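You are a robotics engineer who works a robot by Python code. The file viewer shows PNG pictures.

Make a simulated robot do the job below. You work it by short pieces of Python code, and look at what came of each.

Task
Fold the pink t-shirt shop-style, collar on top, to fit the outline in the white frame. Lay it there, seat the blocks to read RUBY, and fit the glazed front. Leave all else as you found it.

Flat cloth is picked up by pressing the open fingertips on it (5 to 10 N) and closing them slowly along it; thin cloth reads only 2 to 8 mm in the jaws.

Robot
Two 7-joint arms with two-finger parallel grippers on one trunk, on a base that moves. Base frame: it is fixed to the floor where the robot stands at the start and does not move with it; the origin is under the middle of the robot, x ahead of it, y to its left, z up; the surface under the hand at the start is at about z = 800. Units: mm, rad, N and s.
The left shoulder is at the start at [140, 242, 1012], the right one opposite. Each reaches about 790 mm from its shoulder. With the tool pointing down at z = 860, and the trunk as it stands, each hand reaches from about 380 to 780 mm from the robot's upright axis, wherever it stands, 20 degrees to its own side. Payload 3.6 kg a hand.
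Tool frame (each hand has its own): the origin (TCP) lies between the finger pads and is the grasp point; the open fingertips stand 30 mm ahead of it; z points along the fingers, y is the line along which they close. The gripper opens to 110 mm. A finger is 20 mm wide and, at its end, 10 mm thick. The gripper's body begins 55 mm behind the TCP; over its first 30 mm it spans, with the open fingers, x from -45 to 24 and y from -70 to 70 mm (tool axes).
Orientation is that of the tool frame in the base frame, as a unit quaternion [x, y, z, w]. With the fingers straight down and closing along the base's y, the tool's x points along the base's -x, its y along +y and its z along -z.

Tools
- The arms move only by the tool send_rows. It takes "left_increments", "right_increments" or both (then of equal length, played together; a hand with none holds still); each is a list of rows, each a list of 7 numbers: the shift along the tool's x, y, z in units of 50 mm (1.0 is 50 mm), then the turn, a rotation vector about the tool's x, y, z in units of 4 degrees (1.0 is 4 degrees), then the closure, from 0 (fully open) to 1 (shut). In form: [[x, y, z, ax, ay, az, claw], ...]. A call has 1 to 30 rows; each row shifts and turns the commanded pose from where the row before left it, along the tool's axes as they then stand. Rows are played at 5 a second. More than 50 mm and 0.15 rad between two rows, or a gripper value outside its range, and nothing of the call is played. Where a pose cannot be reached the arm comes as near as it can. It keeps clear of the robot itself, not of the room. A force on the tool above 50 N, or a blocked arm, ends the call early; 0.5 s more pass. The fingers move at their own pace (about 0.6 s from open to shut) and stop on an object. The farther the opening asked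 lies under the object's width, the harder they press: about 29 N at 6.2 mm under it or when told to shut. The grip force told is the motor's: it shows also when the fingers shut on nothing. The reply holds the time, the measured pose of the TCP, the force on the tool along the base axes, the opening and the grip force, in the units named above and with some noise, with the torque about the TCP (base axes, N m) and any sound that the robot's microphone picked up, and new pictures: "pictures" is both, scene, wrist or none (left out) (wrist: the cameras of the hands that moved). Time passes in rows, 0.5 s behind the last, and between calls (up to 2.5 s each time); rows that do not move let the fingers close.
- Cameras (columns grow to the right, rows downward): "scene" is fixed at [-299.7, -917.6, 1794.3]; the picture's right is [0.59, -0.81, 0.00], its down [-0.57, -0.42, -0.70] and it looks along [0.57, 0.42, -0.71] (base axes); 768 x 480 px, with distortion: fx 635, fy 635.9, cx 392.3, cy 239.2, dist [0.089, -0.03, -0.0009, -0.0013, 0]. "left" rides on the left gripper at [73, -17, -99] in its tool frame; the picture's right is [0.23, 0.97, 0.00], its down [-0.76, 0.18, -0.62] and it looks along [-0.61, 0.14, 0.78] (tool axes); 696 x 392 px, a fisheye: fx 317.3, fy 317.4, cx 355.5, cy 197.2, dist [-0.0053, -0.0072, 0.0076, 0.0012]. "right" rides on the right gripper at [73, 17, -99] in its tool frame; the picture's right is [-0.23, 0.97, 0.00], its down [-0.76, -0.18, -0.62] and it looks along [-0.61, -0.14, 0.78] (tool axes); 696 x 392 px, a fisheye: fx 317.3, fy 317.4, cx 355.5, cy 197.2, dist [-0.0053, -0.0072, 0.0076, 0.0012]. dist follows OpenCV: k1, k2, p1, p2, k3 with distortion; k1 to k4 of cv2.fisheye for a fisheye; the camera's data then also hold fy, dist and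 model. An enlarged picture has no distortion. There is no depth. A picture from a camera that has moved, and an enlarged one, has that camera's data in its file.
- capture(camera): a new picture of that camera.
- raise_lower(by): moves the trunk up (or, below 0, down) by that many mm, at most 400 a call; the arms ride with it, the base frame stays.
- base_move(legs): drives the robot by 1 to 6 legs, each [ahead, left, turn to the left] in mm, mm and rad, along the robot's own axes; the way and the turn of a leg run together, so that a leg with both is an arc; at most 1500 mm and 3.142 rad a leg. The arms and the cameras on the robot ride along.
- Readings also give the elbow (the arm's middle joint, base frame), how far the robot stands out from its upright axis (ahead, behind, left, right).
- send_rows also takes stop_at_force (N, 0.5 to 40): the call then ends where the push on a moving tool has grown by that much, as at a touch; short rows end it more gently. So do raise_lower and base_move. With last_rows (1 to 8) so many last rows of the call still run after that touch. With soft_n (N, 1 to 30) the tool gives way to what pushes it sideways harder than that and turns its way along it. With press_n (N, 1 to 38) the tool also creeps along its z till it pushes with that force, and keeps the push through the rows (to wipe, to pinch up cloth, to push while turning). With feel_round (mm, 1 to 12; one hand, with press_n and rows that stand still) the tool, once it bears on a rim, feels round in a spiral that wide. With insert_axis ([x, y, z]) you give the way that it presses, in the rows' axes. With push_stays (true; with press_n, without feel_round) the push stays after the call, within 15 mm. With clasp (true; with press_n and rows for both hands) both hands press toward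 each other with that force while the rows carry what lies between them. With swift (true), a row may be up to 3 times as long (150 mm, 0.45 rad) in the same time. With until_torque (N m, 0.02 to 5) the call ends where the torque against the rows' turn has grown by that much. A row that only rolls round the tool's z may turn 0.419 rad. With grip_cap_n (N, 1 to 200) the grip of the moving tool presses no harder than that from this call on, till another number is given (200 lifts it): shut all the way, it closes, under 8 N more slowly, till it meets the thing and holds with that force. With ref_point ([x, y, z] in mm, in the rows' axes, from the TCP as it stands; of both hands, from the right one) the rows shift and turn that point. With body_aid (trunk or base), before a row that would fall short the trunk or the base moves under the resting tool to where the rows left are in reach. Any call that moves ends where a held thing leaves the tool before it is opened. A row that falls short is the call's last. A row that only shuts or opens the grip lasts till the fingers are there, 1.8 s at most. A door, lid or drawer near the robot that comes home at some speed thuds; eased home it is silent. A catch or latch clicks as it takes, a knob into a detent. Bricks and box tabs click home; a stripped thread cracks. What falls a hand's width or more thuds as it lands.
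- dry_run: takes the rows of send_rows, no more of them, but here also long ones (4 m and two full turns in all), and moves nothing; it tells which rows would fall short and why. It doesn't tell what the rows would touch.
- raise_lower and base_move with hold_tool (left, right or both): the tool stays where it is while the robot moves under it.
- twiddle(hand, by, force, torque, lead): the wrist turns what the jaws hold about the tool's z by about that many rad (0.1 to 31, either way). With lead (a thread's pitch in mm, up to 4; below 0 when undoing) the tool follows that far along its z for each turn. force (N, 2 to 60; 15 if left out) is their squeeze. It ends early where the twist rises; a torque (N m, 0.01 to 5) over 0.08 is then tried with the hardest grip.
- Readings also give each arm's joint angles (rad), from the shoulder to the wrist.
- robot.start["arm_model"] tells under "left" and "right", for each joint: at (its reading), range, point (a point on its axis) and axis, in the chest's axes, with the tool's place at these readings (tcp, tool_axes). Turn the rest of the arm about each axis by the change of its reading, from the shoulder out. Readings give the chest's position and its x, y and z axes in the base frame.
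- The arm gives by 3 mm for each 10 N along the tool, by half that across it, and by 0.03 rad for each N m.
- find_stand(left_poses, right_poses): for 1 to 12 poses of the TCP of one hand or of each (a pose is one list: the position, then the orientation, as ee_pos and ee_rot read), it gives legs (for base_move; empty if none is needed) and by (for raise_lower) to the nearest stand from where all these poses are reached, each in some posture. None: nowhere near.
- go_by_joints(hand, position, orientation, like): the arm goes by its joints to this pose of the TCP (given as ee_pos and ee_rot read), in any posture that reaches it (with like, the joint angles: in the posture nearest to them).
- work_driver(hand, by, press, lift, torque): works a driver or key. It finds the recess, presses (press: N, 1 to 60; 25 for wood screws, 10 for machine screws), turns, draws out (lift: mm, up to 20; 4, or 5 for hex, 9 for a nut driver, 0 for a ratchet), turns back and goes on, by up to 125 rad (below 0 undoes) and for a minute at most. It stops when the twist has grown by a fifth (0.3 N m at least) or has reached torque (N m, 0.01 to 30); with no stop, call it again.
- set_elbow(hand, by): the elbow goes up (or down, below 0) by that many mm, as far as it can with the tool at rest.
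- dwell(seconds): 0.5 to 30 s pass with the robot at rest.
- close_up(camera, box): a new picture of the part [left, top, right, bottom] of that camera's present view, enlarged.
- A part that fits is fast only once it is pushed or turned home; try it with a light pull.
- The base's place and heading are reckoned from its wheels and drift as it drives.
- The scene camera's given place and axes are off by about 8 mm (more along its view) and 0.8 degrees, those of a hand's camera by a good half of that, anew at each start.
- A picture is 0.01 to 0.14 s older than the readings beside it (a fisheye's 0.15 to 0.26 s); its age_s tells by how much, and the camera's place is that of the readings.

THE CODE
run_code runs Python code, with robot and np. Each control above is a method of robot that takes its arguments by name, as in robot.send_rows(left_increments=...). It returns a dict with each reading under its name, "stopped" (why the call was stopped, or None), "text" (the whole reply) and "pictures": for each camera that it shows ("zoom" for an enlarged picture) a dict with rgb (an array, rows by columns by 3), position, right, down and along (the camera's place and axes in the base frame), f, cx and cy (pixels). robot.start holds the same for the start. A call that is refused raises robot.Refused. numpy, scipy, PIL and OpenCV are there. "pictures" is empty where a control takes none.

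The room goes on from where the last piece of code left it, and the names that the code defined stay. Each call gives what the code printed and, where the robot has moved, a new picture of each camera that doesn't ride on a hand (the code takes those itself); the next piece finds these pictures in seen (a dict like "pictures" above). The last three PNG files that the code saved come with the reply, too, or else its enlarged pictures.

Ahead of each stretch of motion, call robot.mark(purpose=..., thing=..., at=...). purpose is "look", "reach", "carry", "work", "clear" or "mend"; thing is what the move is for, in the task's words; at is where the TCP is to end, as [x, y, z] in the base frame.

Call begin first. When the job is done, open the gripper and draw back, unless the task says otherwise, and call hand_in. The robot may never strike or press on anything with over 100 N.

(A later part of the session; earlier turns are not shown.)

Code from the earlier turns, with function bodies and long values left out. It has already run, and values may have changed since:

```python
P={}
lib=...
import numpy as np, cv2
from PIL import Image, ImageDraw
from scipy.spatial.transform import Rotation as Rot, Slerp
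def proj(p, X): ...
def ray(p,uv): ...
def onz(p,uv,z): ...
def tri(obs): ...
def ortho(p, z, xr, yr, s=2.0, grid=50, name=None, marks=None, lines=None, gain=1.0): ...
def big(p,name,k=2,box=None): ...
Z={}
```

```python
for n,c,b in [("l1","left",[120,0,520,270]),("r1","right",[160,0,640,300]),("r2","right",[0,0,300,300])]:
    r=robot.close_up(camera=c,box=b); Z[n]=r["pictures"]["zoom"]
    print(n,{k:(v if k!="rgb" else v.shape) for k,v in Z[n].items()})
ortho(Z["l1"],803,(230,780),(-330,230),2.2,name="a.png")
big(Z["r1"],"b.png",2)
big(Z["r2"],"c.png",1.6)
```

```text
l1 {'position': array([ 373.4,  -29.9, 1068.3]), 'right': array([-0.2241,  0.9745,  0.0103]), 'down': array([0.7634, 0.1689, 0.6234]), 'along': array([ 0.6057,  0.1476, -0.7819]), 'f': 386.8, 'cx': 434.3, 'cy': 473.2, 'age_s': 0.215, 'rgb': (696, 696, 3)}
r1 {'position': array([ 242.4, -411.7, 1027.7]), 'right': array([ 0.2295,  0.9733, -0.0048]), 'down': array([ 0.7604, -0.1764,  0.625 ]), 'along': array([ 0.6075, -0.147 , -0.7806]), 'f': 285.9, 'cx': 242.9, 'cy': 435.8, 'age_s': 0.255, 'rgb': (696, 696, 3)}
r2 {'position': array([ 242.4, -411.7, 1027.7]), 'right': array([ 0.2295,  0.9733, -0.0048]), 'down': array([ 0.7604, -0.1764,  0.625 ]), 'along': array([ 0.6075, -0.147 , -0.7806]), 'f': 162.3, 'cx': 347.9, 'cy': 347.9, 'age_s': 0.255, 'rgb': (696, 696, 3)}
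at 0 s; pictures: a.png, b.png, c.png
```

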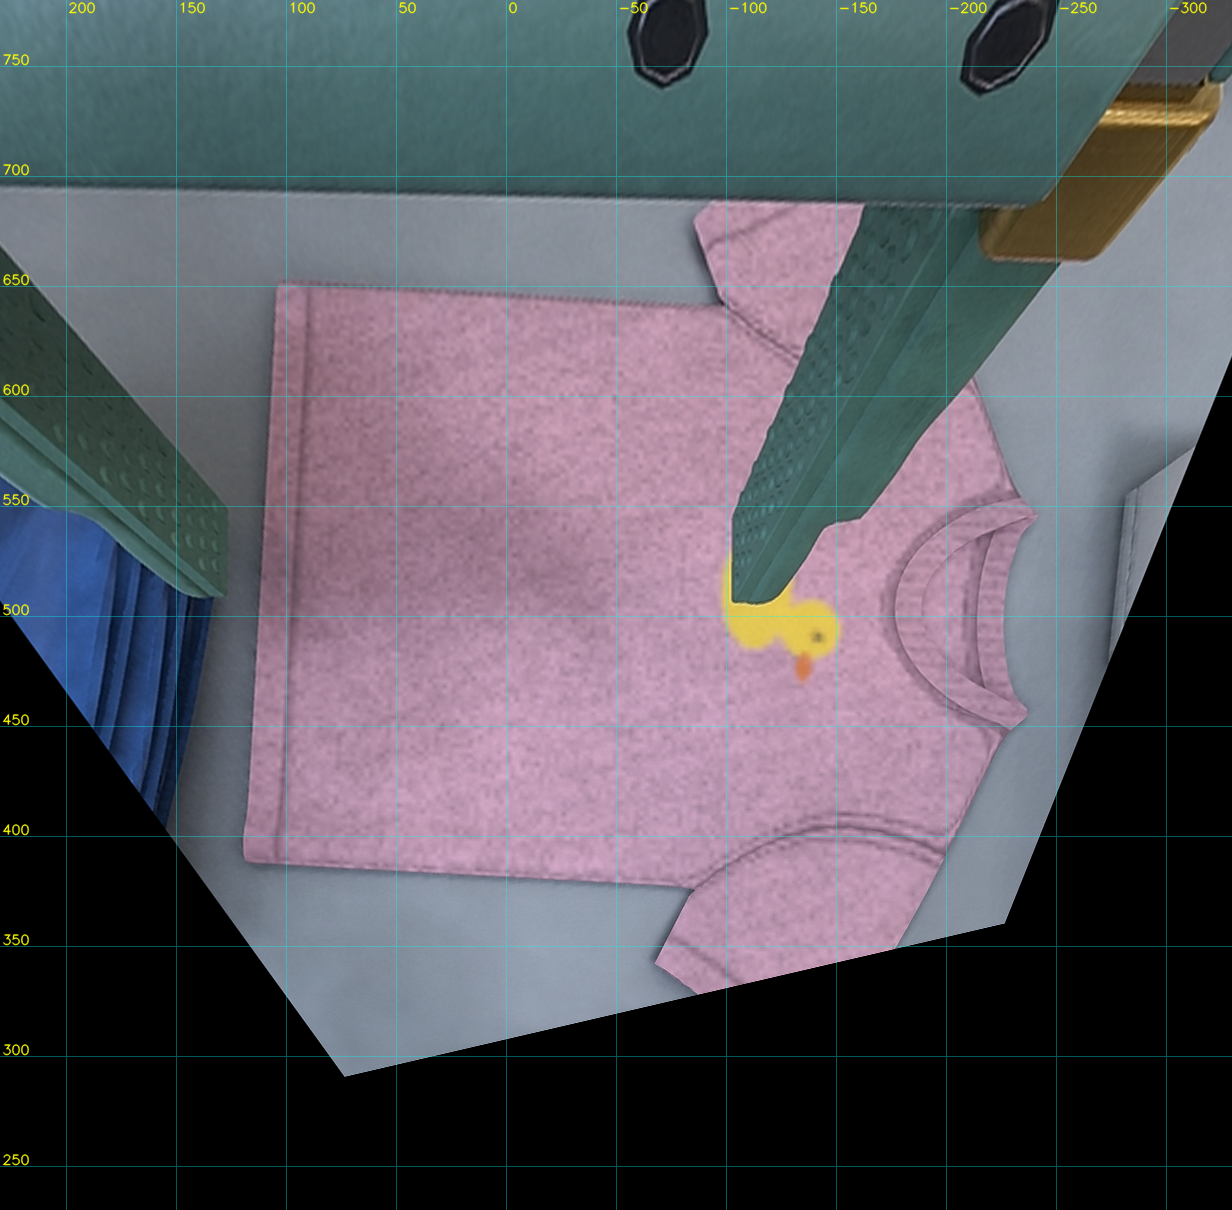

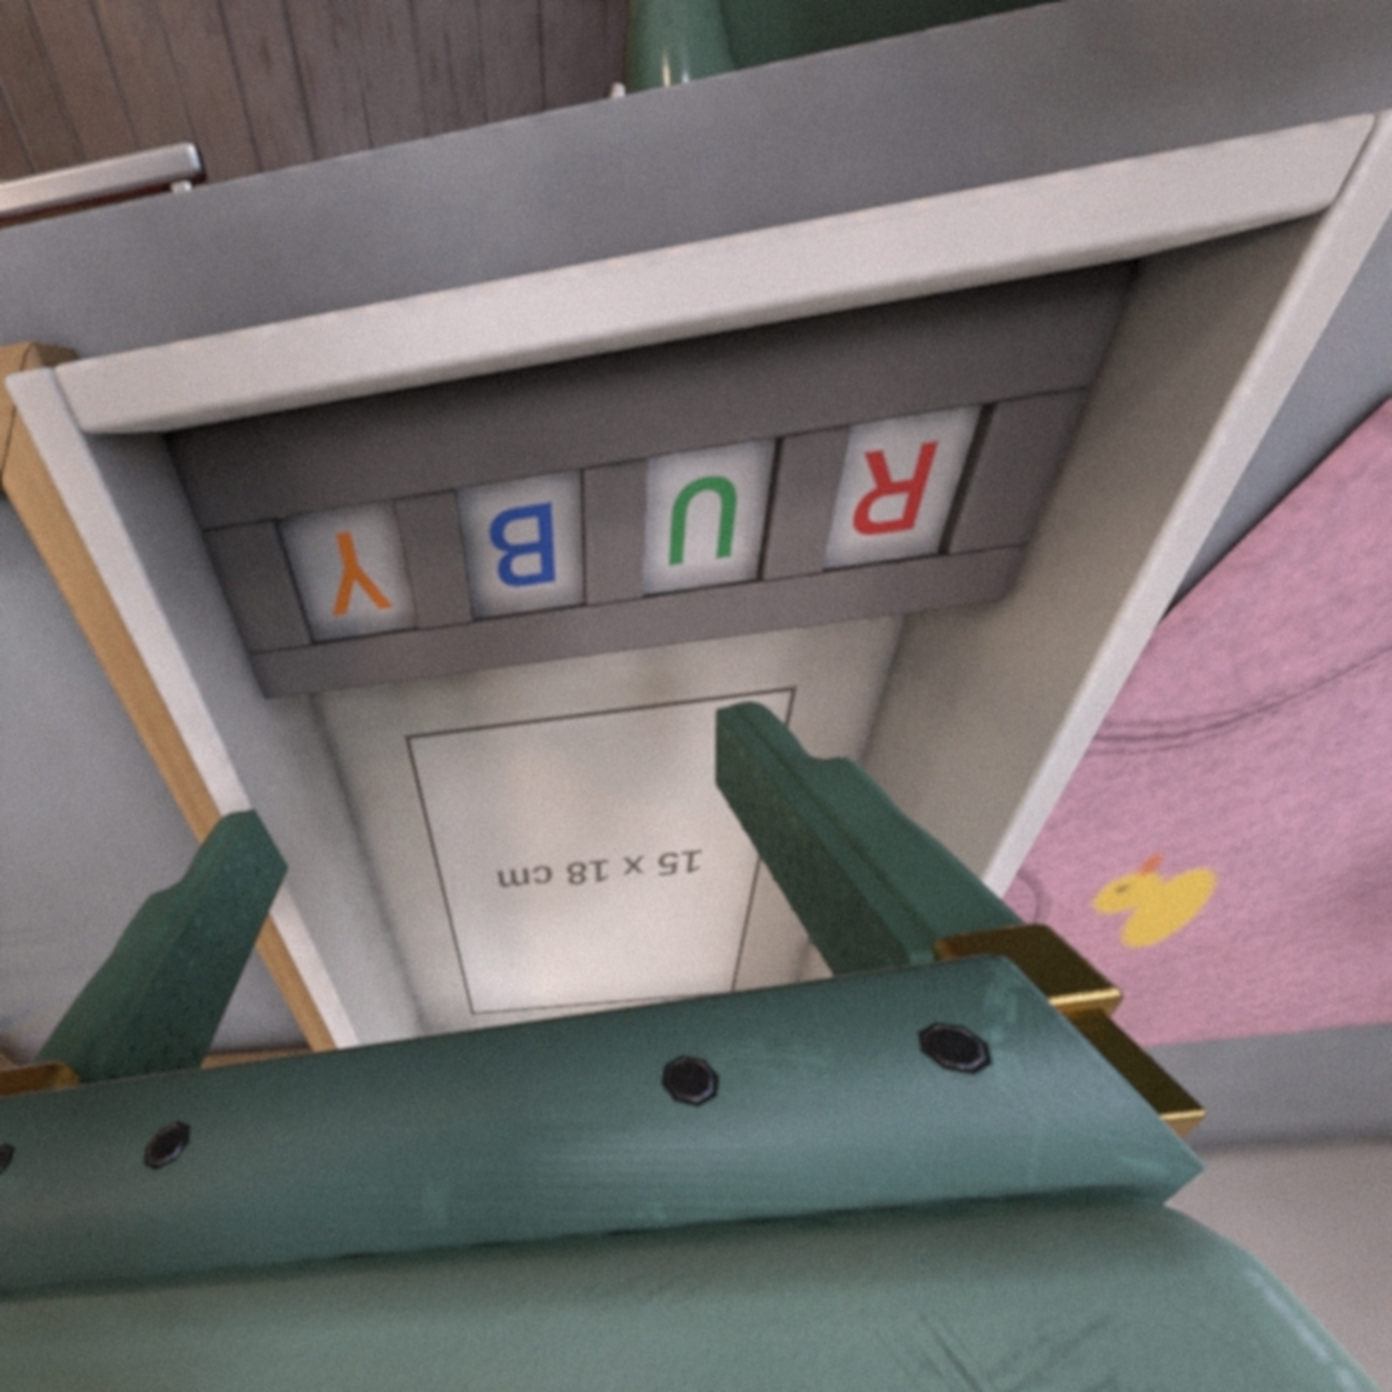

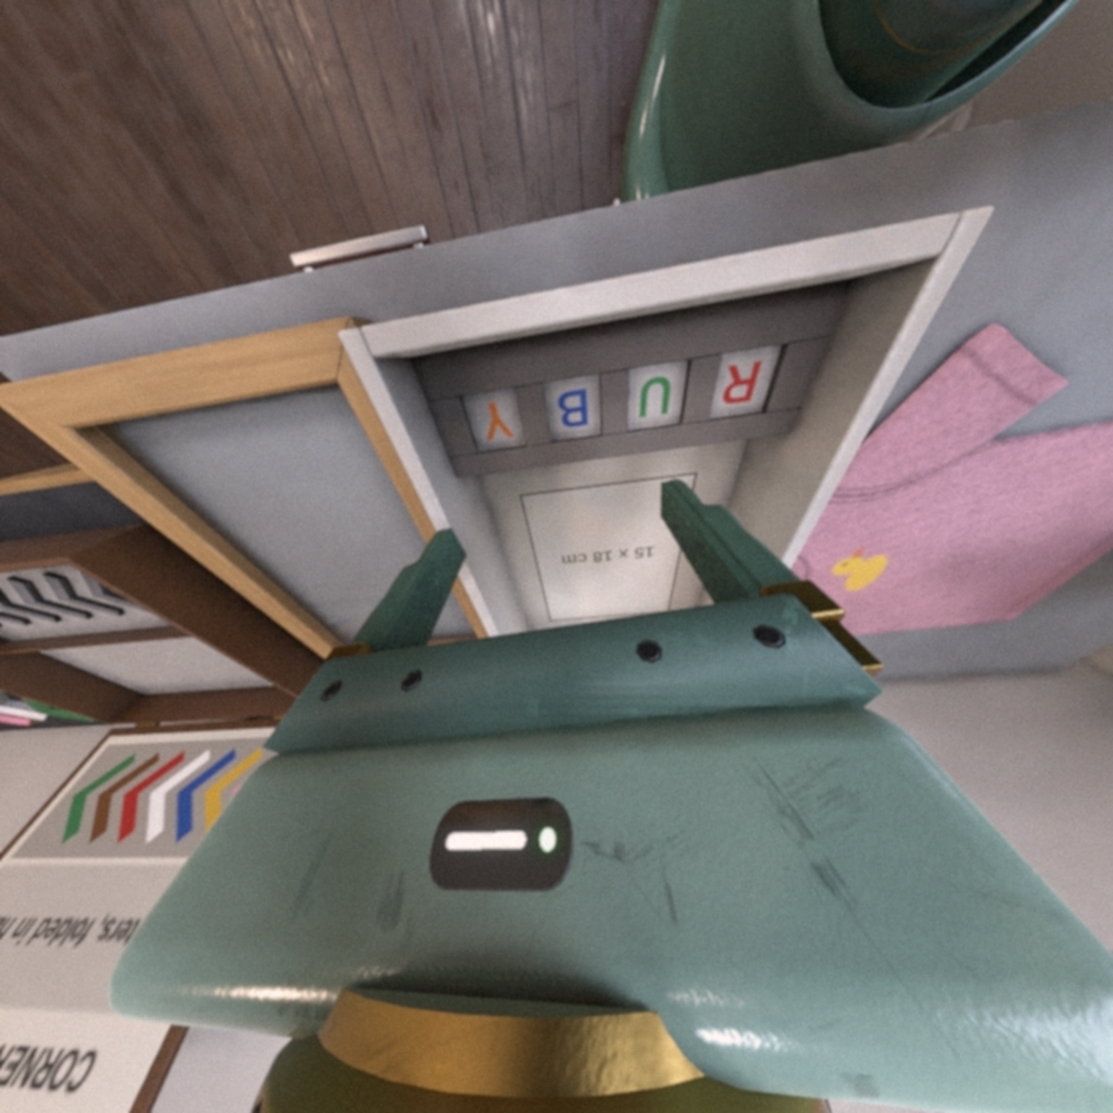

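```python
np.set_printoptions(precision=1,suppress=True,linewidth=160)
def q(n,u,v,k): return (Z[n],((u+.5)/k-.5,(v+.5)/k-.5))
print("box top NR",tri([q("fr",572,614,1.6),q("r1",7,378,2)]))
print("outline NL",tri([q("fr",465,391,1.6),q("r1",795,688,2)]))
print("R sock FL",tri([q("fr",379,381,1.6),q("r1",950,553,2)]))
print("R sock NL",tri([q("fr",340,414,1.6),q("r1",997,402,2)]))
print("Y sock FL",tri([q("fr",570,517,1.6),q("r1",415,629,2)]))
print("Y sock NL",tri([q("fr",531,555,1.6),q("r1",396,499,2)]))
print("front NL",tri([q("gl",234,408,1.6),q("r2",340,320,1.6)]))
print("front inner NR",tri([q("gl",623,647,1.6),q("r2",76,429,1.6)]))
print("front inner NL",tri([q("gl",304,405,1.6),q("r2",337,381,1.6)]))
# shirt corners: left ortho -> pixel
for nm,xy,s in [("hem near",(389,119),(351,471)),("hem far",(652,104),(724,226))]:
    uv=proj(Z["l1"],[xy[0],xy[1],803]); print(nm,tri([(Z["l1"],uv),q("sh",*s,1.6)]))
# vertical edges from scene
for a,b in [((578,709),(572,614)),((962,355),(973,260))]:
    B=onz(*q("fr",*a,1.6),800)
    zs=np.arange(850,920,.5); d=[np.linalg.norm(onz(*q("fr",*b,1.6),z)[:2]-B[:2]) for z in zs]
    print(B,zs[np.argmin(d)],min(d))
for z in (800,806,810,814):
    c=[onz(*q("r1",u,v,2),z) for u,v in [(795,688),(408,738),(472,1013)]]
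    print(z,c,np.linalg.norm(c[0]-c[1]),np.linalg.norm(c[2]-c[1]))
for z in (875,880,885):
    print(z,[onz(*q("r2",u,v,1.6),z) for u,v in [(339,331),(993,207)]],[onz(*q("fr",u,v,1.6),z) for u,v in [(572,614),(973,260),(667,79)]])
print([onz(*q("r2",u,v,1.6),803) for u,v in [(997,323),(1068,383),(993,440)]])
print([onz(*q("sh",u,v,1.6),803) for u,v in [(1033,318),(1194,332),(1011,367),(724,226),(351,471)]])
for z in (812,816,820):
    c=[onz(*q("gl",u,v,1.6),z) for u,v in [(234,408),(619,49),(998,275),(635,724)]]
    print(z,c,[np.linalg.norm(c[i]-c[i-1]).round(1) for i in range(4)])
```

```text
box top NR (array([ 215.9, -500.6,  883.4]), [0.0, 0.0])
outline NL (array([ 376.6, -293.6,  758.3]), [1.4, 1.4])
R sock FL (array([ 301. , -298.1,  844.7]), [5.0, 5.0])
R sock NL (array([ 267.3, -300. ,  850.5]), [5.5, 5.5])
Y sock FL (array([ 286.5, -445.2,  844.7]), [0.7, 0.7])
Y sock NL (array([ 255.2, -441.6,  841.8]), [1.4, 1.4])
front NL (array([ 200. , -530.4,  826.4]), [1.2, 1.2])
front inner NR (array([ 204.8, -762.2,  823.6]), [1.6, 1.6])
front inner NL (array([ 224.7, -557.2,  822.5]), [0.4, 0.4])
hem near (array([392.6, 120.3, 791.3]), [5.5, 5.5])
hem far (array([670.8, 113.5, 782.2]), [2.1, 2.1])
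[ 218.4 -500.3  800. ] 880.5 1.3367712006867174
[ 540.5 -533.3  800. ] 877.5 1.5001276803111854
800 [array([ 354.9, -311. ,  800. ]), array([ 340.1, -470.4,  800. ]), array([ 529.2, -489.8,  800. ])] 160.07562200443542 190.06266653094715
806 [array([ 352. , -313.7,  806. ]), array([ 337.6, -468.9,  806. ]), array([ 521.7, -487.7,  806. ])] 155.8575555484555 185.05442762367585
810 [array([ 350. , -315.4,  810. ]), array([ 335.9, -467.8,  810. ]), array([ 516.6, -486.3,  810. ])] 153.04551124446903 181.71560168549496
814 [array([ 348. , -317.2,  814. ]), array([ 334.1, -466.8,  814. ]), array([ 511.6, -485. ,  814. ])] 150.23346694048243 178.3767757473141
875 [array([ 213.9, -505.4,  875. ]), array([ 239.4, -250.2,  875. ])] [array([ 220.7, -496.8,  875. ]), array([ 542.2, -530.9,  875. ]), array([ 566.3, -305. ,  875. ])]
880 [array([ 214.8, -502.4,  880. ]), array([ 239.5, -255.5,  880. ])] [array([ 217.8, -499. ,  880. ]), array([ 537.6, -533. ,  880. ]), array([ 561.6, -308.3,  880. ])]
885 [array([ 215.7, -499.3,  885. ]), array([ 239.6, -260.8,  885. ])] [array([ 215. , -501.3,  885. ]), array([ 533. , -535.1,  885. ]), array([ 556.9, -311.6,  885. ])]
[array([ 294.2, -135.6,  803. ]), array([344.6, -61. , 803. ]), array([379. , -82.7, 803. ])]
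[array([683.5, -96.2, 803. ]), array([ 724. , -171.7,  803. ]), array([ 644.5, -112.4,  803. ]), array([648. ,  90.4, 803. ]), array([386., 102., 803.])]
812 [array([ 206.4, -524. ,  812. ]), array([ 555.6, -560.9,  812. ]), array([ 530.3, -819.2,  812. ]), array([ 178. , -784.1,  812. ])] [np.float64(261.6), np.float64(351.1), np.float64(259.6), np.float64(354.1)]
816 [array([ 204.3, -525.6,  816. ]), array([ 552.1, -562.3,  816. ]), array([ 526.9, -819.6,  816. ]), array([ 176.1, -784.6,  816. ])] [np.float64(260.6), np.float64(349.7), np.float64(258.6), np.float64(352.6)]
820 [array([ 202.2, -527.2,  820. ]), array([ 548.6, -563.8,  820. ]), array([ 523.6, -820. ,  820. ]), array([ 174.1, -785.2,  820. ])] [np.float64(259.5), np.float64(348.3), np.float64(257.5), np.float64(351.2)]
at 0 s; pictures: none, as the robot has not moved
```

```python
lib2 = r'''
from scipy.interpolate import PchipInterpolator, CubicSpline
R0=Rot.from_quat([0,1,0,0])
def ori(yaw,tilt=0,tdir=0):
    # yaw deg about z from default; then tilt so that fingers point toward azimuth tdir (deg)
    a=np.radians(tdir); ax=np.array([np.sin(a),-np.cos(a),0])
    return Rot.from_rotvec(ax*np.radians(tilt))*Rot.from_euler("z",yaw,degrees=True)*R0
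ST={"r":robot.start,"claw":{"left":0.,"right":0.}}
def cur(h): r=ST["r"]; return np.array(r[h+"_ee_pos"],float),Rot.from_quat(r[h+"_ee_rot"])
def tip(h): p,R=cur(h); return p+R.apply([0,0,30])
def cl(g): return float(np.clip(1-g/110,0,1))
def K(t,p,R,g=None,tipz=True):
    p=np.array(p,float)
    return (t,p,R,g)
def plan(h,keys,start=None,ref=30):
    # keys: (row index, point at ref mm along the fingers, rotation, gap or None)
    p0,Ra,c0=start if start else (*cur(h),ST["claw"][h])
    ts=[0]+[k[0] for k in keys]; ps=[p0+Ra.apply([0,0,ref])]+[np.array(k[1],float) for k in keys]
    Rs=[Ra]; cs=[c0]
    for k in keys:
        Rs.append(k[2] if k[2] is not None else Rs[-1]); cs.append(cl(k[3]) if len(k)>3 and k[3] is not None else cs[-1])
    ts=np.array(ts,float); n=int(ts[-1]); T=np.arange(1,n+1)
    pad=lambda a:np.concatenate([a[:1],a,a[-1:]])
    tp=np.concatenate([[-1],ts,[n+1]])
    pp=PchipInterpolator(tp,pad(np.array(ps)))(T)
    ang=np.concatenate([[0],np.cumsum([(Rs[i].inv()*Rs[i+1]).magnitude()+1e-6 for i in range(len(Rs)-1)])])
    aa=np.clip(PchipInterpolator(tp,pad(ang))(T),0,ang[-1])
    RR=Slerp(ang,Rot.concatenate(Rs))(aa); cc=np.interp(T,ts,cs)
    rows=[]; p,R=p0,Ra
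    for i in range(n):
        pn=pp[i]-RR[i].apply([0,0,ref])
        d=R.inv().apply(pn-p); w=(R.inv()*RR[i]).as_rotvec()
        assert np.linalg.norm(d)<49.9 and np.linalg.norm(w)<0.149,(h,i,np.linalg.norm(d),np.linalg.norm(w))
        rows.append([*(d/50),*(np.degrees(w)/4),float(cc[i])]); p,R=pn,RR[i]
    return [[float(x) for x in r] for r in rows],(p,R,float(cc[-1]))
def show(r):
    for h in ("left","right"):
        p=np.array(r[h+"_ee_pos"]);R=Rot.from_quat(r[h+"_ee_rot"])
        print(h,"tip",p+R.apply([0,0,30]),"rv",np.degrees((R*R0.inv()).as_rotvec()),"F",r[h+"_force"],"gap",r[h+"_finger_gap"],"gf",r[h+"_finger_force"],"q",r[h+"_joint angles"])
    known=("left_","right_","trunk","robot x","stands","chest","t:")
    print("t",r["t"],"stopped:",r["stopped"],"|",[l for l in r["text"].split("\n") if not l.startswith(known)],r["chest position"],r["robot x, y, heading"])
LOG=[]
def send(L=None,Rr=None,quiet=False,**kw):
    a={}
    if L: a["left_increments"]=L
    if Rr: a["right_increments"]=Rr
    kw.setdefault("pictures","none")
    r=robot.send_rows(**a,**kw); ST["r"]=r; LOG.append(r)
    if L: ST["claw"]["left"]=L[-1][6]
    if Rr: ST["claw"]["right"]=Rr[-1][6]
    if not quiet or r["stopped"]: show(r)
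    return r
def go(L=None,Rr=None,ref=30,**kw):
    return send(plan("left",L,ref=ref)[0] if L else None,plan("right",Rr,ref=ref)[0] if Rr else None,**kw)
def dry(L=None,Rr=None):
    a={}
    if L: a["left_increments"]=L
    if Rr: a["right_increments"]=Rr
    print(robot.dry_run(**a)["text"])
def longrows(h,poses,ref=30):
    p,R=cur(h); rows=[]
    for pt,Rn in poses:
        pn=np.array(pt,float)-Rn.apply([0,0,ref])
        rows.append([float(x) for x in [*(R.inv().apply(pn-p)/50),*(np.degrees((R.inv()*Rn).as_rotvec())/4),0]]); p,R=pn,Rn
    return rows
def cap(c): return robot.capture(camera=c)["pictures"][c]
def zoom(c,b): return robot.close_up(camera=c,box=b)["pictures"]["zoom"]
'''
open("lib2.py","w").write(lib2); exec(lib2)
ya=-3.2; a=np.radians(ya)
ev=np.array([np.cos(a),np.sin(a),0]); eu=np.array([np.sin(a),-np.cos(a),0]); ez=np.array([0,0,1.])
O=np.array([520.5,111.5,800])
S=lambda u,v,z=0:O+eu*u+ev*v+ez*z
print(S(15,70),S(305,70))
Lp=[(S(15,70,60),ori(-90+ya)),(S(15,70,0),ori(-90+ya)),(S(15,110,170),ori(-90+ya,10,ya)),(S(15,160,315),ori(-90+ya,25,ya)),(S(15,20,150),ori(-90+ya,30,ya)),(S(15,-110,8),ori(-90+ya,32,ya))]
Rp=[(S(305,70,110),ori(90+ya)),(S(305,70,0),ori(90+ya)),(S(305,110,170),ori(90+ya,10,ya)),(S(305,160,315),ori(90+ya,25,ya)),(S(305,20,150),ori(90+ya,30,ya)),(S(305,-110,8),ori(90+ya,32,ya))]
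dry(longrows("left",Lp),longrows("right",Rp))
print(ori(0,30,0).apply([0,0,1]))
```

```text
[589.6  92.6 800. ] [ 573.4 -196.9  800. ]
left hand would fall short: row 6 (row 6: joint 4 at its end (1 is at the shoulder); short by 62.0 mm and 0.0 rad; the last pose is in reach with the trunk moved by 100.0 mm; with body_aid the robot looks for a place from which the rows are in reach)
right hand would fall short: row 6 (row 6: joint 4 at its end (1 is at the shoulder); short by 122.0 mm and 0.017 rad; the last pose is in reach with the trunk moved by 150.0 mm; with body_aid the robot looks for a place from which the rows are in reach)
[ 0.5  0.  -0.9]
at 0 s; pictures: scene
```

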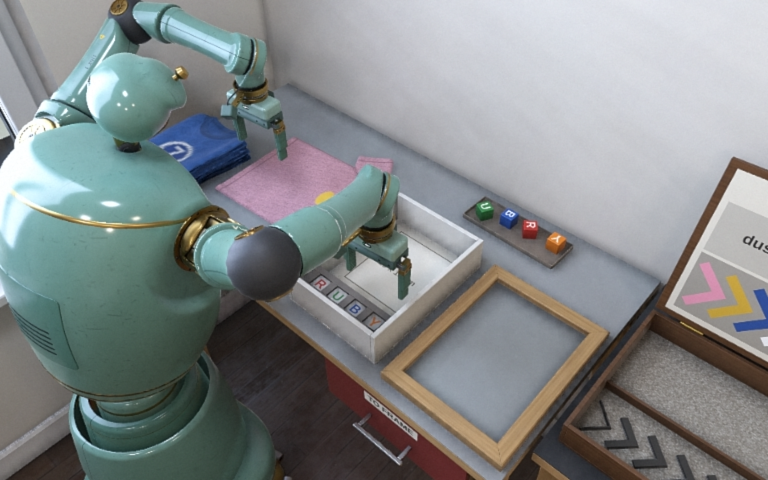

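```python
def pose(pt,R,ref=30): return [float(x) for x in [*(np.array(pt,float)-R.apply([0,0,ref])),*R.as_quat()]]
for vf,tl in [(-110,32),(-100,25),(-80,25),(-80,32),(-60,25)]:
    Lp=[(S(15,70,0),ori(-90+ya)),(S(15,vf+275,315),ori(-90+ya,20,ya)),(S(15,vf,8),ori(-90+ya,tl,ya)),(S(15,vf+195,0),ori(-90+ya))]
    Rp=[(S(305,70,0),ori(90+ya)),(S(305,vf+275,315),ori(90+ya,20,ya)),(S(305,vf,8),ori(90+ya,tl,ya)),(S(250,vf+275,0),ori(90+ya)),(S(250,vf+10,8),ori(90+ya,tl,ya))]
    r=robot.find_stand(left_poses=[pose(*x) for x in Lp],right_poses=[pose(*x) for x in Rp])
    print(vf,tl,r["text"])
# table edges and robot column
sc=P["scene"]
print([onz(sc,(u/2,v/2),800) for u,v in [(520,600),(1005,962),(1322,567),(577,168)]])
print([onz(*q("r2",u,v,1.6),800) for u,v in [(0,335),(1113,100)]])
print("handle",tri([q("gl",143,585,1.6),q("r2",425,230,1.6)]),tri([q("gl",295,714,1.6),q("r2",292,258,1.6)]))
print("table corner",onz(*q("blue",1036,563,1.6),800))
```

```text
-110 32 legs: [[75.0, 75.0, 0.0]]
by: 200.0
-100 25 legs: None
by: None
-80 25 legs: [[150.0, 0.0, 0.0]]
by: 200.0
-80 32 legs: None
by: None
-60 25 legs: [[150.0, 0.0, 0.0]]
by: 200.0
[array([ 202.8, -222.4,  800. ]), array([ 164.9, -795.3,  800. ]), array([ 718.1, -853. ,  800. ]), array([830. , 276.9, 800. ])]
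[array([ 149.1, -775.4,  800. ]), array([ 213.6, -141. ,  800. ])]
handle (array([ 143.6, -503. ,  692.1]), [1.8, 1.8]) (array([ 131.5, -618.9,  697.2]), [0.1, 0.1])
table corner [269.1 362.3 800. ]
at 0 s; pictures: scene
```

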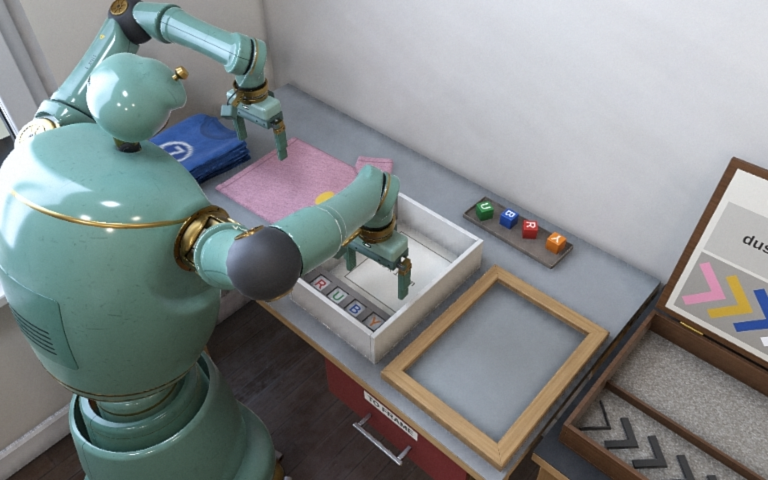

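```python
for vf,tl in [(130,15),(120,20),(110,25)]:
    print("vf",vf,S(15,vf))
    vt=vf-290
    Lp=[(S(15,-70,60),ori(-90+ya)),(S(15,-70,0),ori(-90+ya)),(S(15,(vt-70)/2,170),ori(-90+ya,0,ya)),(S(15,vt,310),ori(-90+ya,0,ya)),(S(15,vf-150,150),ori(-90+ya,-tl/2,ya)),(S(15,vf,8),ori(-90+ya,-tl,ya)),(S(15,vf,80),ori(-90+ya,0,ya)),(S(15,vf-190,0),ori(-90+ya)),(S(15,vf-90,8),ori(-90+ya,-tl,ya))]
    Rp=[(S(305,-70,110),ori(90+ya)),(S(305,-70,0),ori(90+ya)),(S(305,(vt-70)/2,170),ori(90+ya,0,ya)),(S(305,vt,310),ori(90+ya,0,ya)),(S(305,vf-150,150),ori(90+ya,-tl/2,ya)),(S(305,vf,8),ori(90+ya,-tl,ya)),(S(305,vf,80),ori(90+ya,0,ya)),(S(250,vf-268,0),ori(90+ya)),(S(250,vf-10,8),ori(90+ya,-tl,ya))]
    dry(longrows("left",Lp),longrows("right",Rp))
```

```text
vf 130 [649.5  89.3 800. ]
left hand would fall short: row 4, 5 (row 4: joint 5 at its end (1 is at the shoulder); short by 127.0 mm and 0.0 rad; another posture of the arm reaches the last pose; with body_aid the robot looks for a place from which the rows are in reach)
right hand would fall short: row 4, 5, 6, 7, 9 (row 4: joint 5 at its end (1 is at the shoulder); short by 141.0 mm and 0.0 rad; another posture of the arm reaches the last pose; with body_aid the robot looks for a place from which the rows are in reach)
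vf 120 [639.5  89.8 800. ]
left hand would fall short: row 4, 5 (row 4: joint 5 at its end (1 is at the shoulder); short by 130.0 mm and 0.0 rad; another posture of the arm reaches the last pose; with body_aid the robot looks for a place from which the rows are in reach)
right hand would fall short: row 4, 5, 6, 7, 9 (row 4: joint 5 at its end (1 is at the shoulder); short by 144.0 mm and 0.0 rad; another posture of the arm reaches the last pose; with body_aid the robot looks for a place from which the rows are in reach)
vf 110 [629.5  90.4 800. ]
left hand would fall short: row 4, 5 (row 4: joint 5 at its end (1 is at the shoulder); short by 132.0 mm and 0.017 rad; another posture of the arm reaches the last pose; with body_aid the robot looks for a place from which the rows are in reach)
right hand would fall short: row 4, 5, 6, 7, 8, 9 (row 4: joint 5 at its end (1 is at the shoulder); short by 148.0 mm and 0.0 rad; another posture of the arm reaches the last pose; with body_aid the robot looks for a place from which the rows are in reach)
at 0 s; pictures: scene
```

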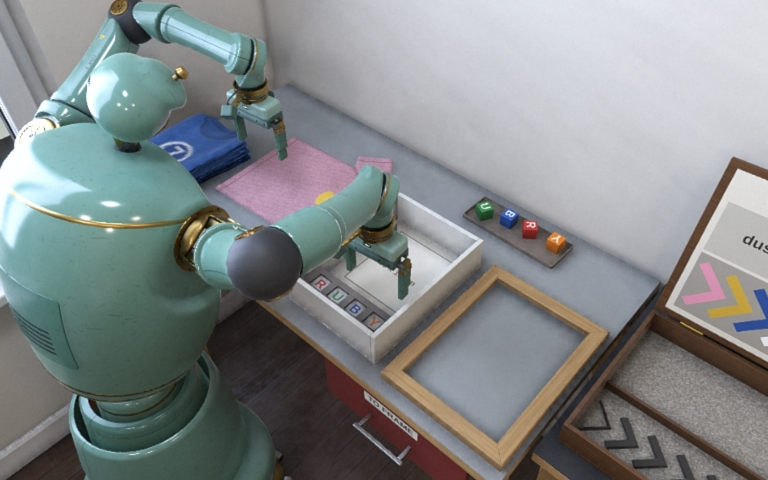

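```python
def dtxt(L=None,Rr=None):
    a={}
    if L: a["left_increments"]=L
    if Rr: a["right_increments"]=Rr
    t=robot.dry_run(**a)["text"]
    import re
    return re.sub(r"; (the last pose is in reach with|with body_aid|another posture)[^\n]*|\(1 is at the shoulder\)","",t).replace("\n"," || ")
for sh,vf,tl,tt in [((0,0),-75,12,40),((0,0),-65,15,45),((50,0),-115,15,40),((50,0),-115,20,45),((60,50),-115,20,45),((60,-50),-115,20,45),((80,0),-125,25,45)]:
    d=np.array([*sh,0]); vt=vf+290
    Lp=[(S(15,70,60),ori(-90+ya)),(S(15,70,0),ori(-90+ya)),(S(15,(vt+70)/2,170),ori(-90+ya,tt/2,ya)),(S(15,vt,310),ori(-90+ya,tt,ya)),(S(15,vf+150,150),ori(-90+ya,(tt+tl)/2,ya)),(S(15,vf+60,60),ori(-90+ya,tl+5,ya)),(S(15,vf,8),ori(-90+ya,tl,ya)),(S(15,vf,80),ori(-90+ya,0,ya)),(S(15,vf+190,0),ori(-90+ya)),(S(15,vf+90,8),ori(-90+ya,tl,ya))]
    Rp=[(S(305,70,110),ori(90+ya)),(S(305,70,0),ori(90+ya)),(S(305,(vt+70)/2,170),ori(90+ya,tt/2,ya)),(S(305,vt,310),ori(90+ya,tt,ya)),(S(305,vf+150,150),ori(90+ya,(tt+tl)/2,ya)),(S(305,vf+60,60),ori(90+ya,tl+5,ya)),(S(305,vf,8),ori(90+ya,tl,ya)),(S(305,vf,80),ori(90+ya,0,ya)),(S(250,vf+268,0),ori(90+ya)),(S(250,vf+140,130),ori(90+ya,tl,ya)),(S(250,vf+10,8),ori(90+ya,tl,ya))]
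    Lp.insert(9,(S(15,vf+140,50),ori(-90+ya)))
    print(sh,vf,tl,tt,dtxt(longrows("left",[(p+d,R) for p,R in Lp]),longrows("right",[(p+d,R) for p,R in Rp])))
```

```text
(0, 0) -75 12 40 every row is in reach
(0, 0) -65 15 45 every row is in reach
(50, 0) -115 15 40 every row is in reach
(50, 0) -115 20 45 right hand would fall short: row 7 (row 7: joint 4 at its end ; short by 19.0 mm and 0.017 rad
(60, 50) -115 20 45 every row is in reach
(60, -50) -115 20 45 right hand would fall short: row 7, 9, 10 (row 7: joint 4 at its end ; short by 14.0 mm and 0.017 rad
(80, 0) -125 25 45 right hand would fall short: row 7 (row 7: joint 4 at its end ; short by 15.0 mm and 0.017 rad
at 0 s; pictures: scene
```

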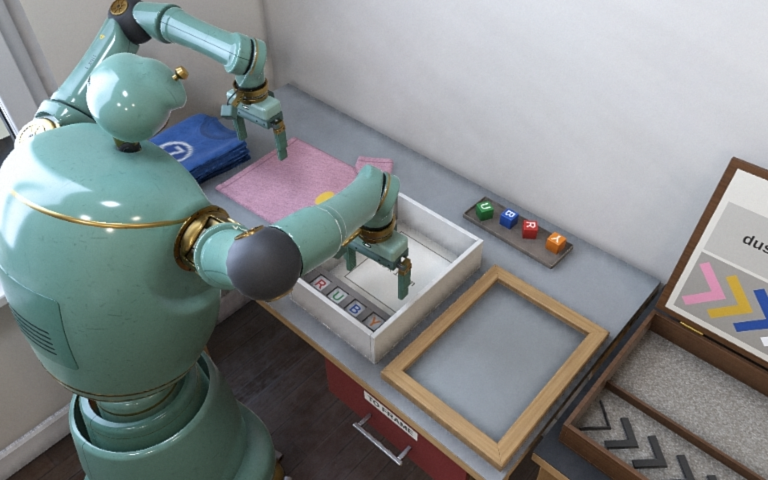

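```python
robot.mark(purpose="reach",thing="pink t-shirt",at=[float(x) for x in S(305,70,30)])
L=[(18,S(15,70,70),ori(-90+ya),50)]
Rr=[(5,[365,-385,930],ori(18),None),(13,[540,-228,920],ori(72),60),(18,S(305,70,70),ori(90+ya),50)]
r=go(L,Rr)
H1={c:cap(c) for c in ("left","right")}
big(H1["left"],"a.png");big(H1["right"],"b.png")
a=ortho(H1["left"],803,(250,800),(-330,200),1.5); b=ortho(H1["right"],803,(250,800),(-330,200),1.5)
Image.fromarray(np.hstack([a,b])).save("c.png")
```

```text
left tip [589.4  93.2 870.8] rv [  0.1   0.1 -93.4] F [-0.1, 0.2, 0.0] gap 50.2 gf 0.1 q [1.862, 0.363, -1.237, 1.499, 2.412, -2.41, 0.405]
right tip [ 572.9 -196.9  870.8] rv [ 0.1  0.1 86.9] F [0.0, 0.1, 0.1] gap 51.6 gf 0.0 q [-0.717, 2.499, 1.112, 1.689, 2.468, -1.677, -0.089]
t 4.8 stopped: None | ["left joints allow a turn about the tool's z of: [3.665, -3.491]", "right joints allow a turn about the tool's z of: [3.142, -3.142]"] [121.9, 0.2, 1018.0] [-0.8, 2.2, -0.002]
at 5 s; pictures: scene, a.png, b.png, c.png
```

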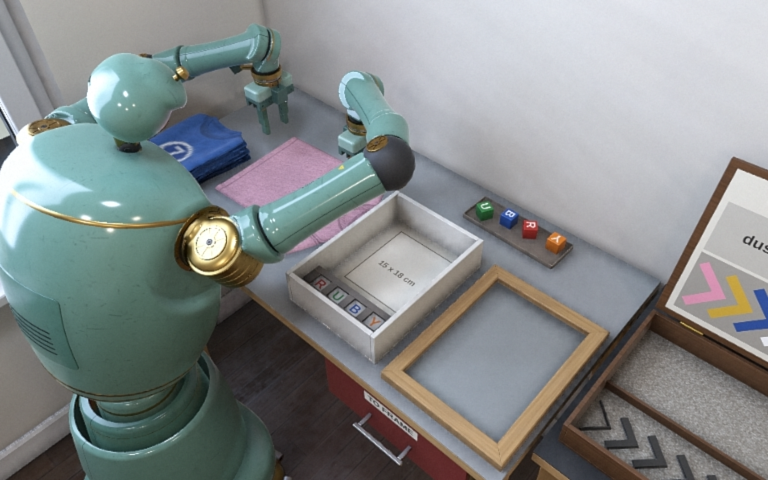

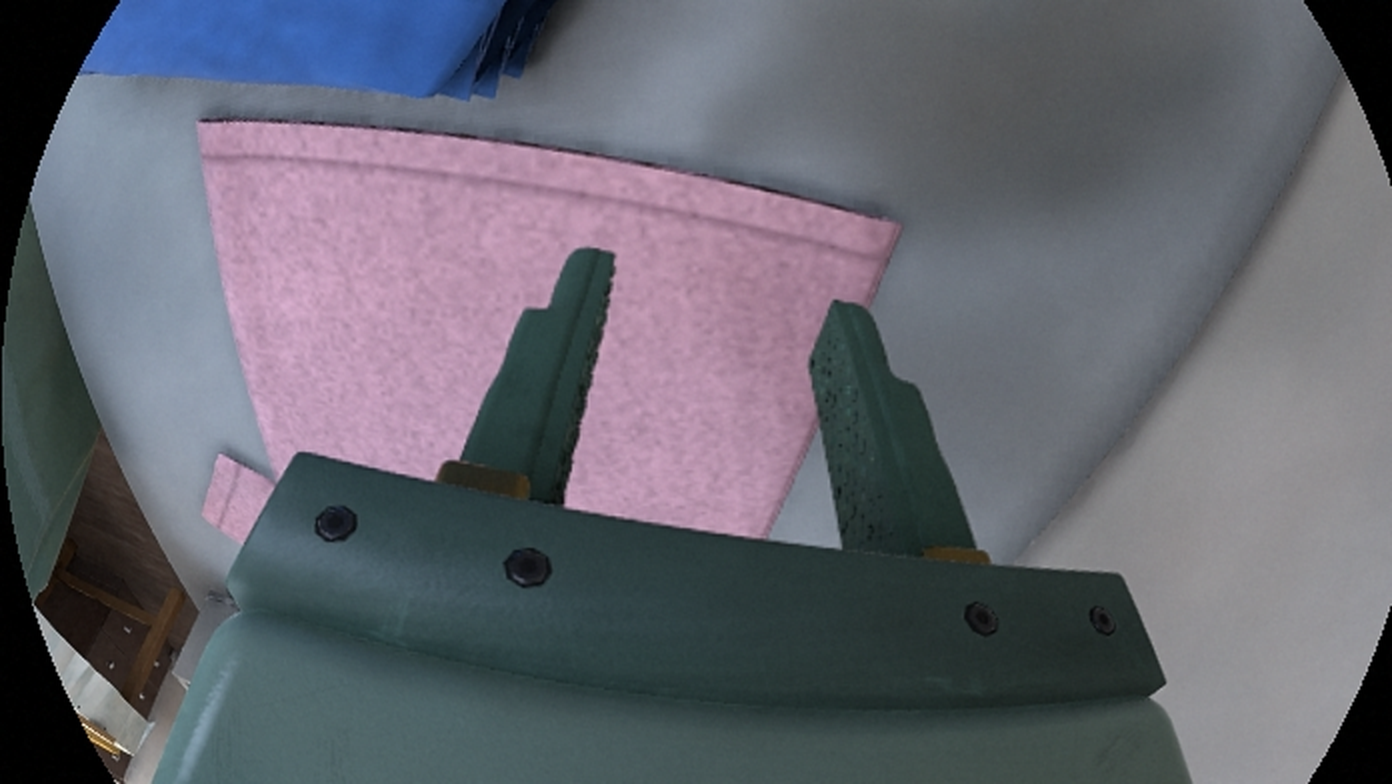

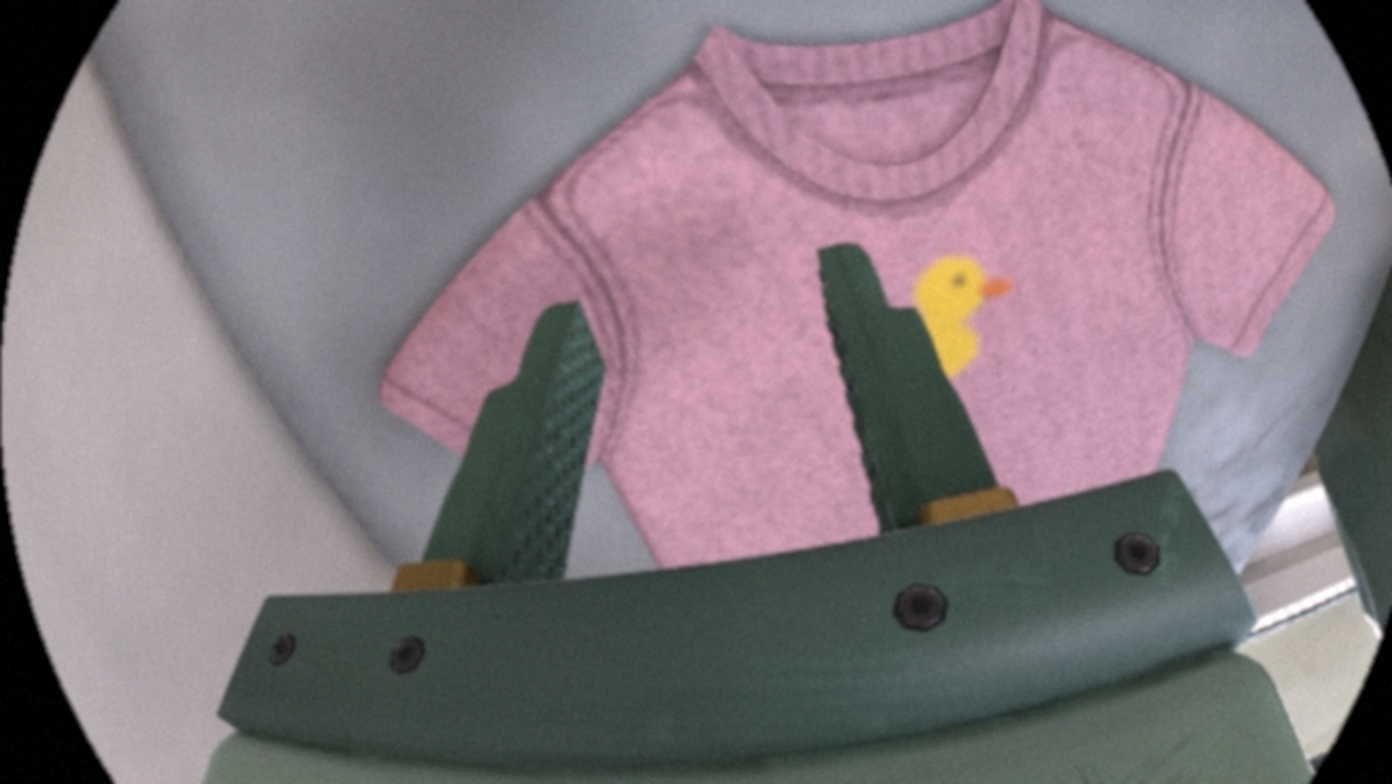

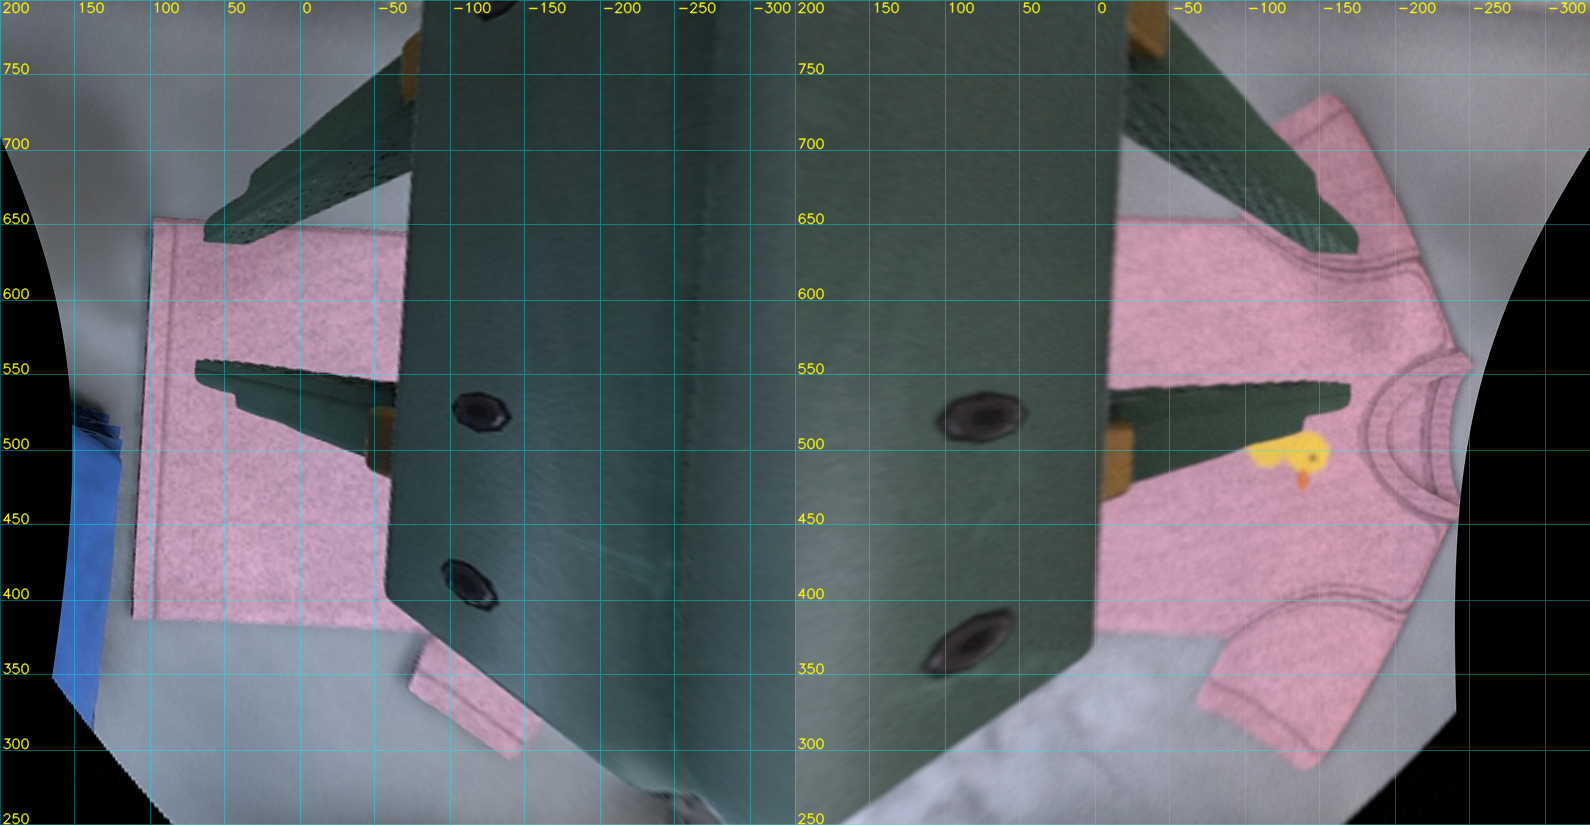

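```python
Z["box"]=zoom("scene",[275,180,495,370])
def toolpts(h,r,pts):
    p=np.array(r[h+"_ee_pos"]);R=Rot.from_quat(r[h+"_ee_rot"]); return p+R.apply(pts)
ims=[]
for h in ("left","right"):
    zz=zoom(h,[240,90,480,230]); Z["f"+h]=zz
    g=ST["r"][h+"_finger_gap"]/2
    pts=[[sx*10,sy*(g+t),30] for sx in(-1,1) for sy in(-1,1) for t in (0,10)]
    uv=proj(zz,toolpts(h,ST["r"],pts)); im=zz["rgb"].copy()
    for u in uv: cv2.circle(im,(int(round(u[0])),int(round(u[1]))),3,(255,255,0),1)
    ims.append(im); print(h,zz["f"],im.shape,uv.round(0).tolist())
Image.fromarray(np.hstack(ims)).save("a.png")
big(Z["box"],"b.png",2)
```

```text
left 838.0 (696, 696, 3) [[185.0, 356.0], [128.0, 345.0], [451.0, 408.0], [502.0, 417.0], [199.0, 254.0], [138.0, 241.0], [487.0, 316.0], [542.0, 327.0]]
right 838.0 (696, 696, 3) [[217.0, 410.0], [166.0, 420.0], [492.0, 357.0], [548.0, 346.0], [180.0, 318.0], [126.0, 330.0], [478.0, 255.0], [539.0, 242.0]]
at 5 s; pictures: a.png, b.png
```

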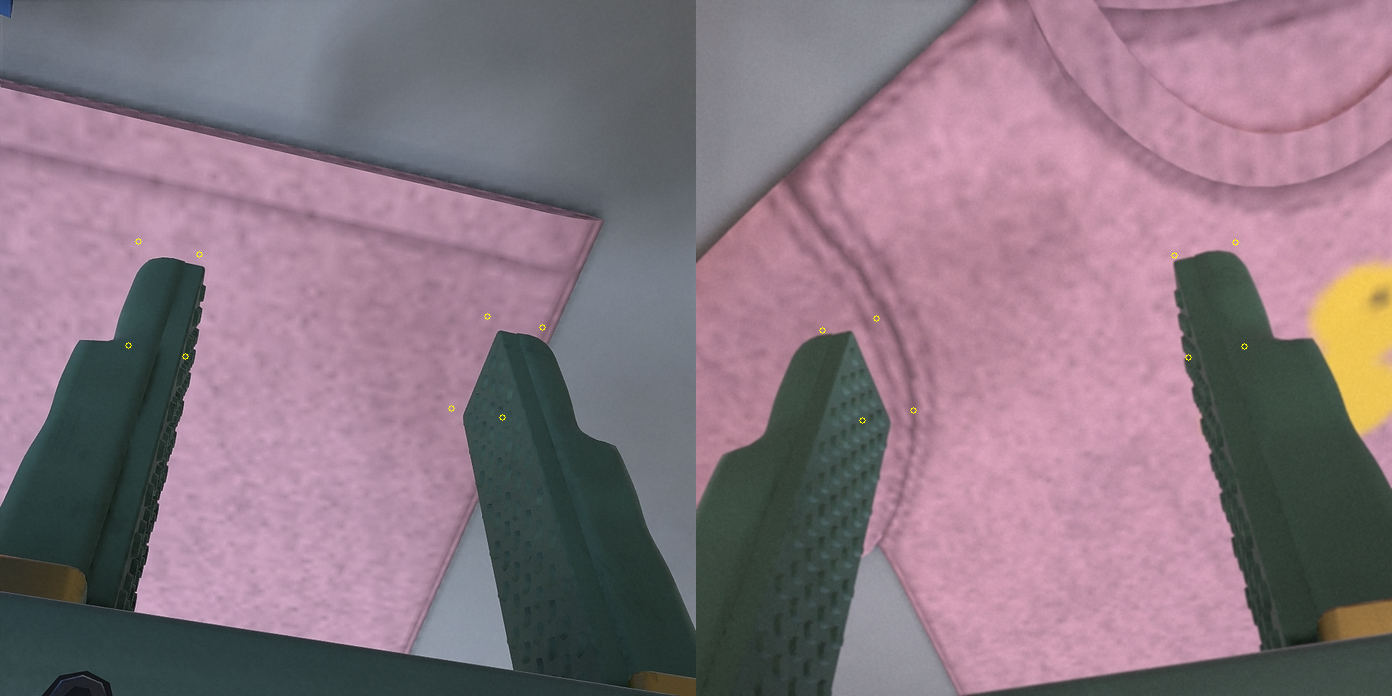

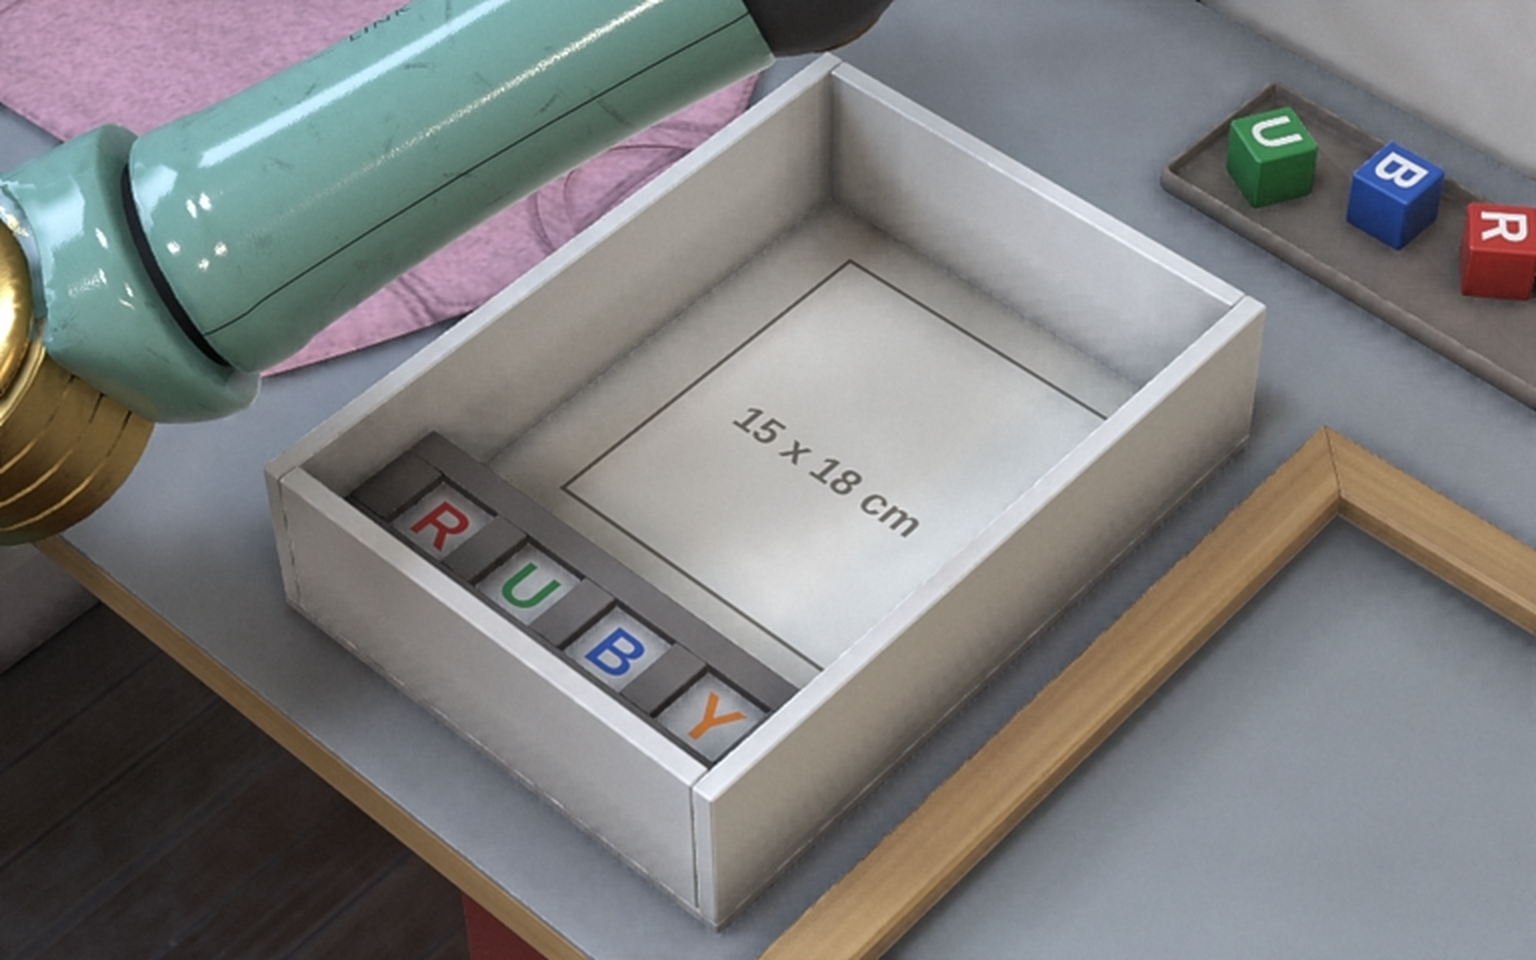

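```python
from scipy.optimize import least_squares
r0=robot.start; r1=ST["r"]
def crop(p,c,w=25,k=8):
    x,y=int(c[0]),int(c[1]); im=p["rgb"][max(y-w,0):y+w,max(x-w,0):x+w]
    im=cv2.resize(im,None,fx=k,fy=k,interpolation=cv2.INTER_CUBIC); im=np.clip(im*1.5,0,255).astype(np.uint8)
    cv2.putText(im,f"{x-w},{y-w}",(3,14),0,.5,(255,255,0),1); return im
rows=[]
for h,n in (("left","l1"),("right","r1")):
    pts=[[sx*10,sy*55,30] for sy in(-1,1) for sx in(1,-1)]
    uv=proj(Z[n],toolpts(h,r0,pts)); print(h,uv)
    rows.append(np.hstack([crop(Z[n],u,24,8) for u in uv]))
Image.fromarray(np.vstack(rows)).save("a.png")
```

```text
left [[285.6 360. ]
 [286.  409.7]
 [578.2 421.8]
 [556.5 462. ]]
right [[136.  397.5]
 [152.2 427.5]
 [353.9 350.6]
 [353.6 387.7]]
at 5 s; pictures: a.png
```

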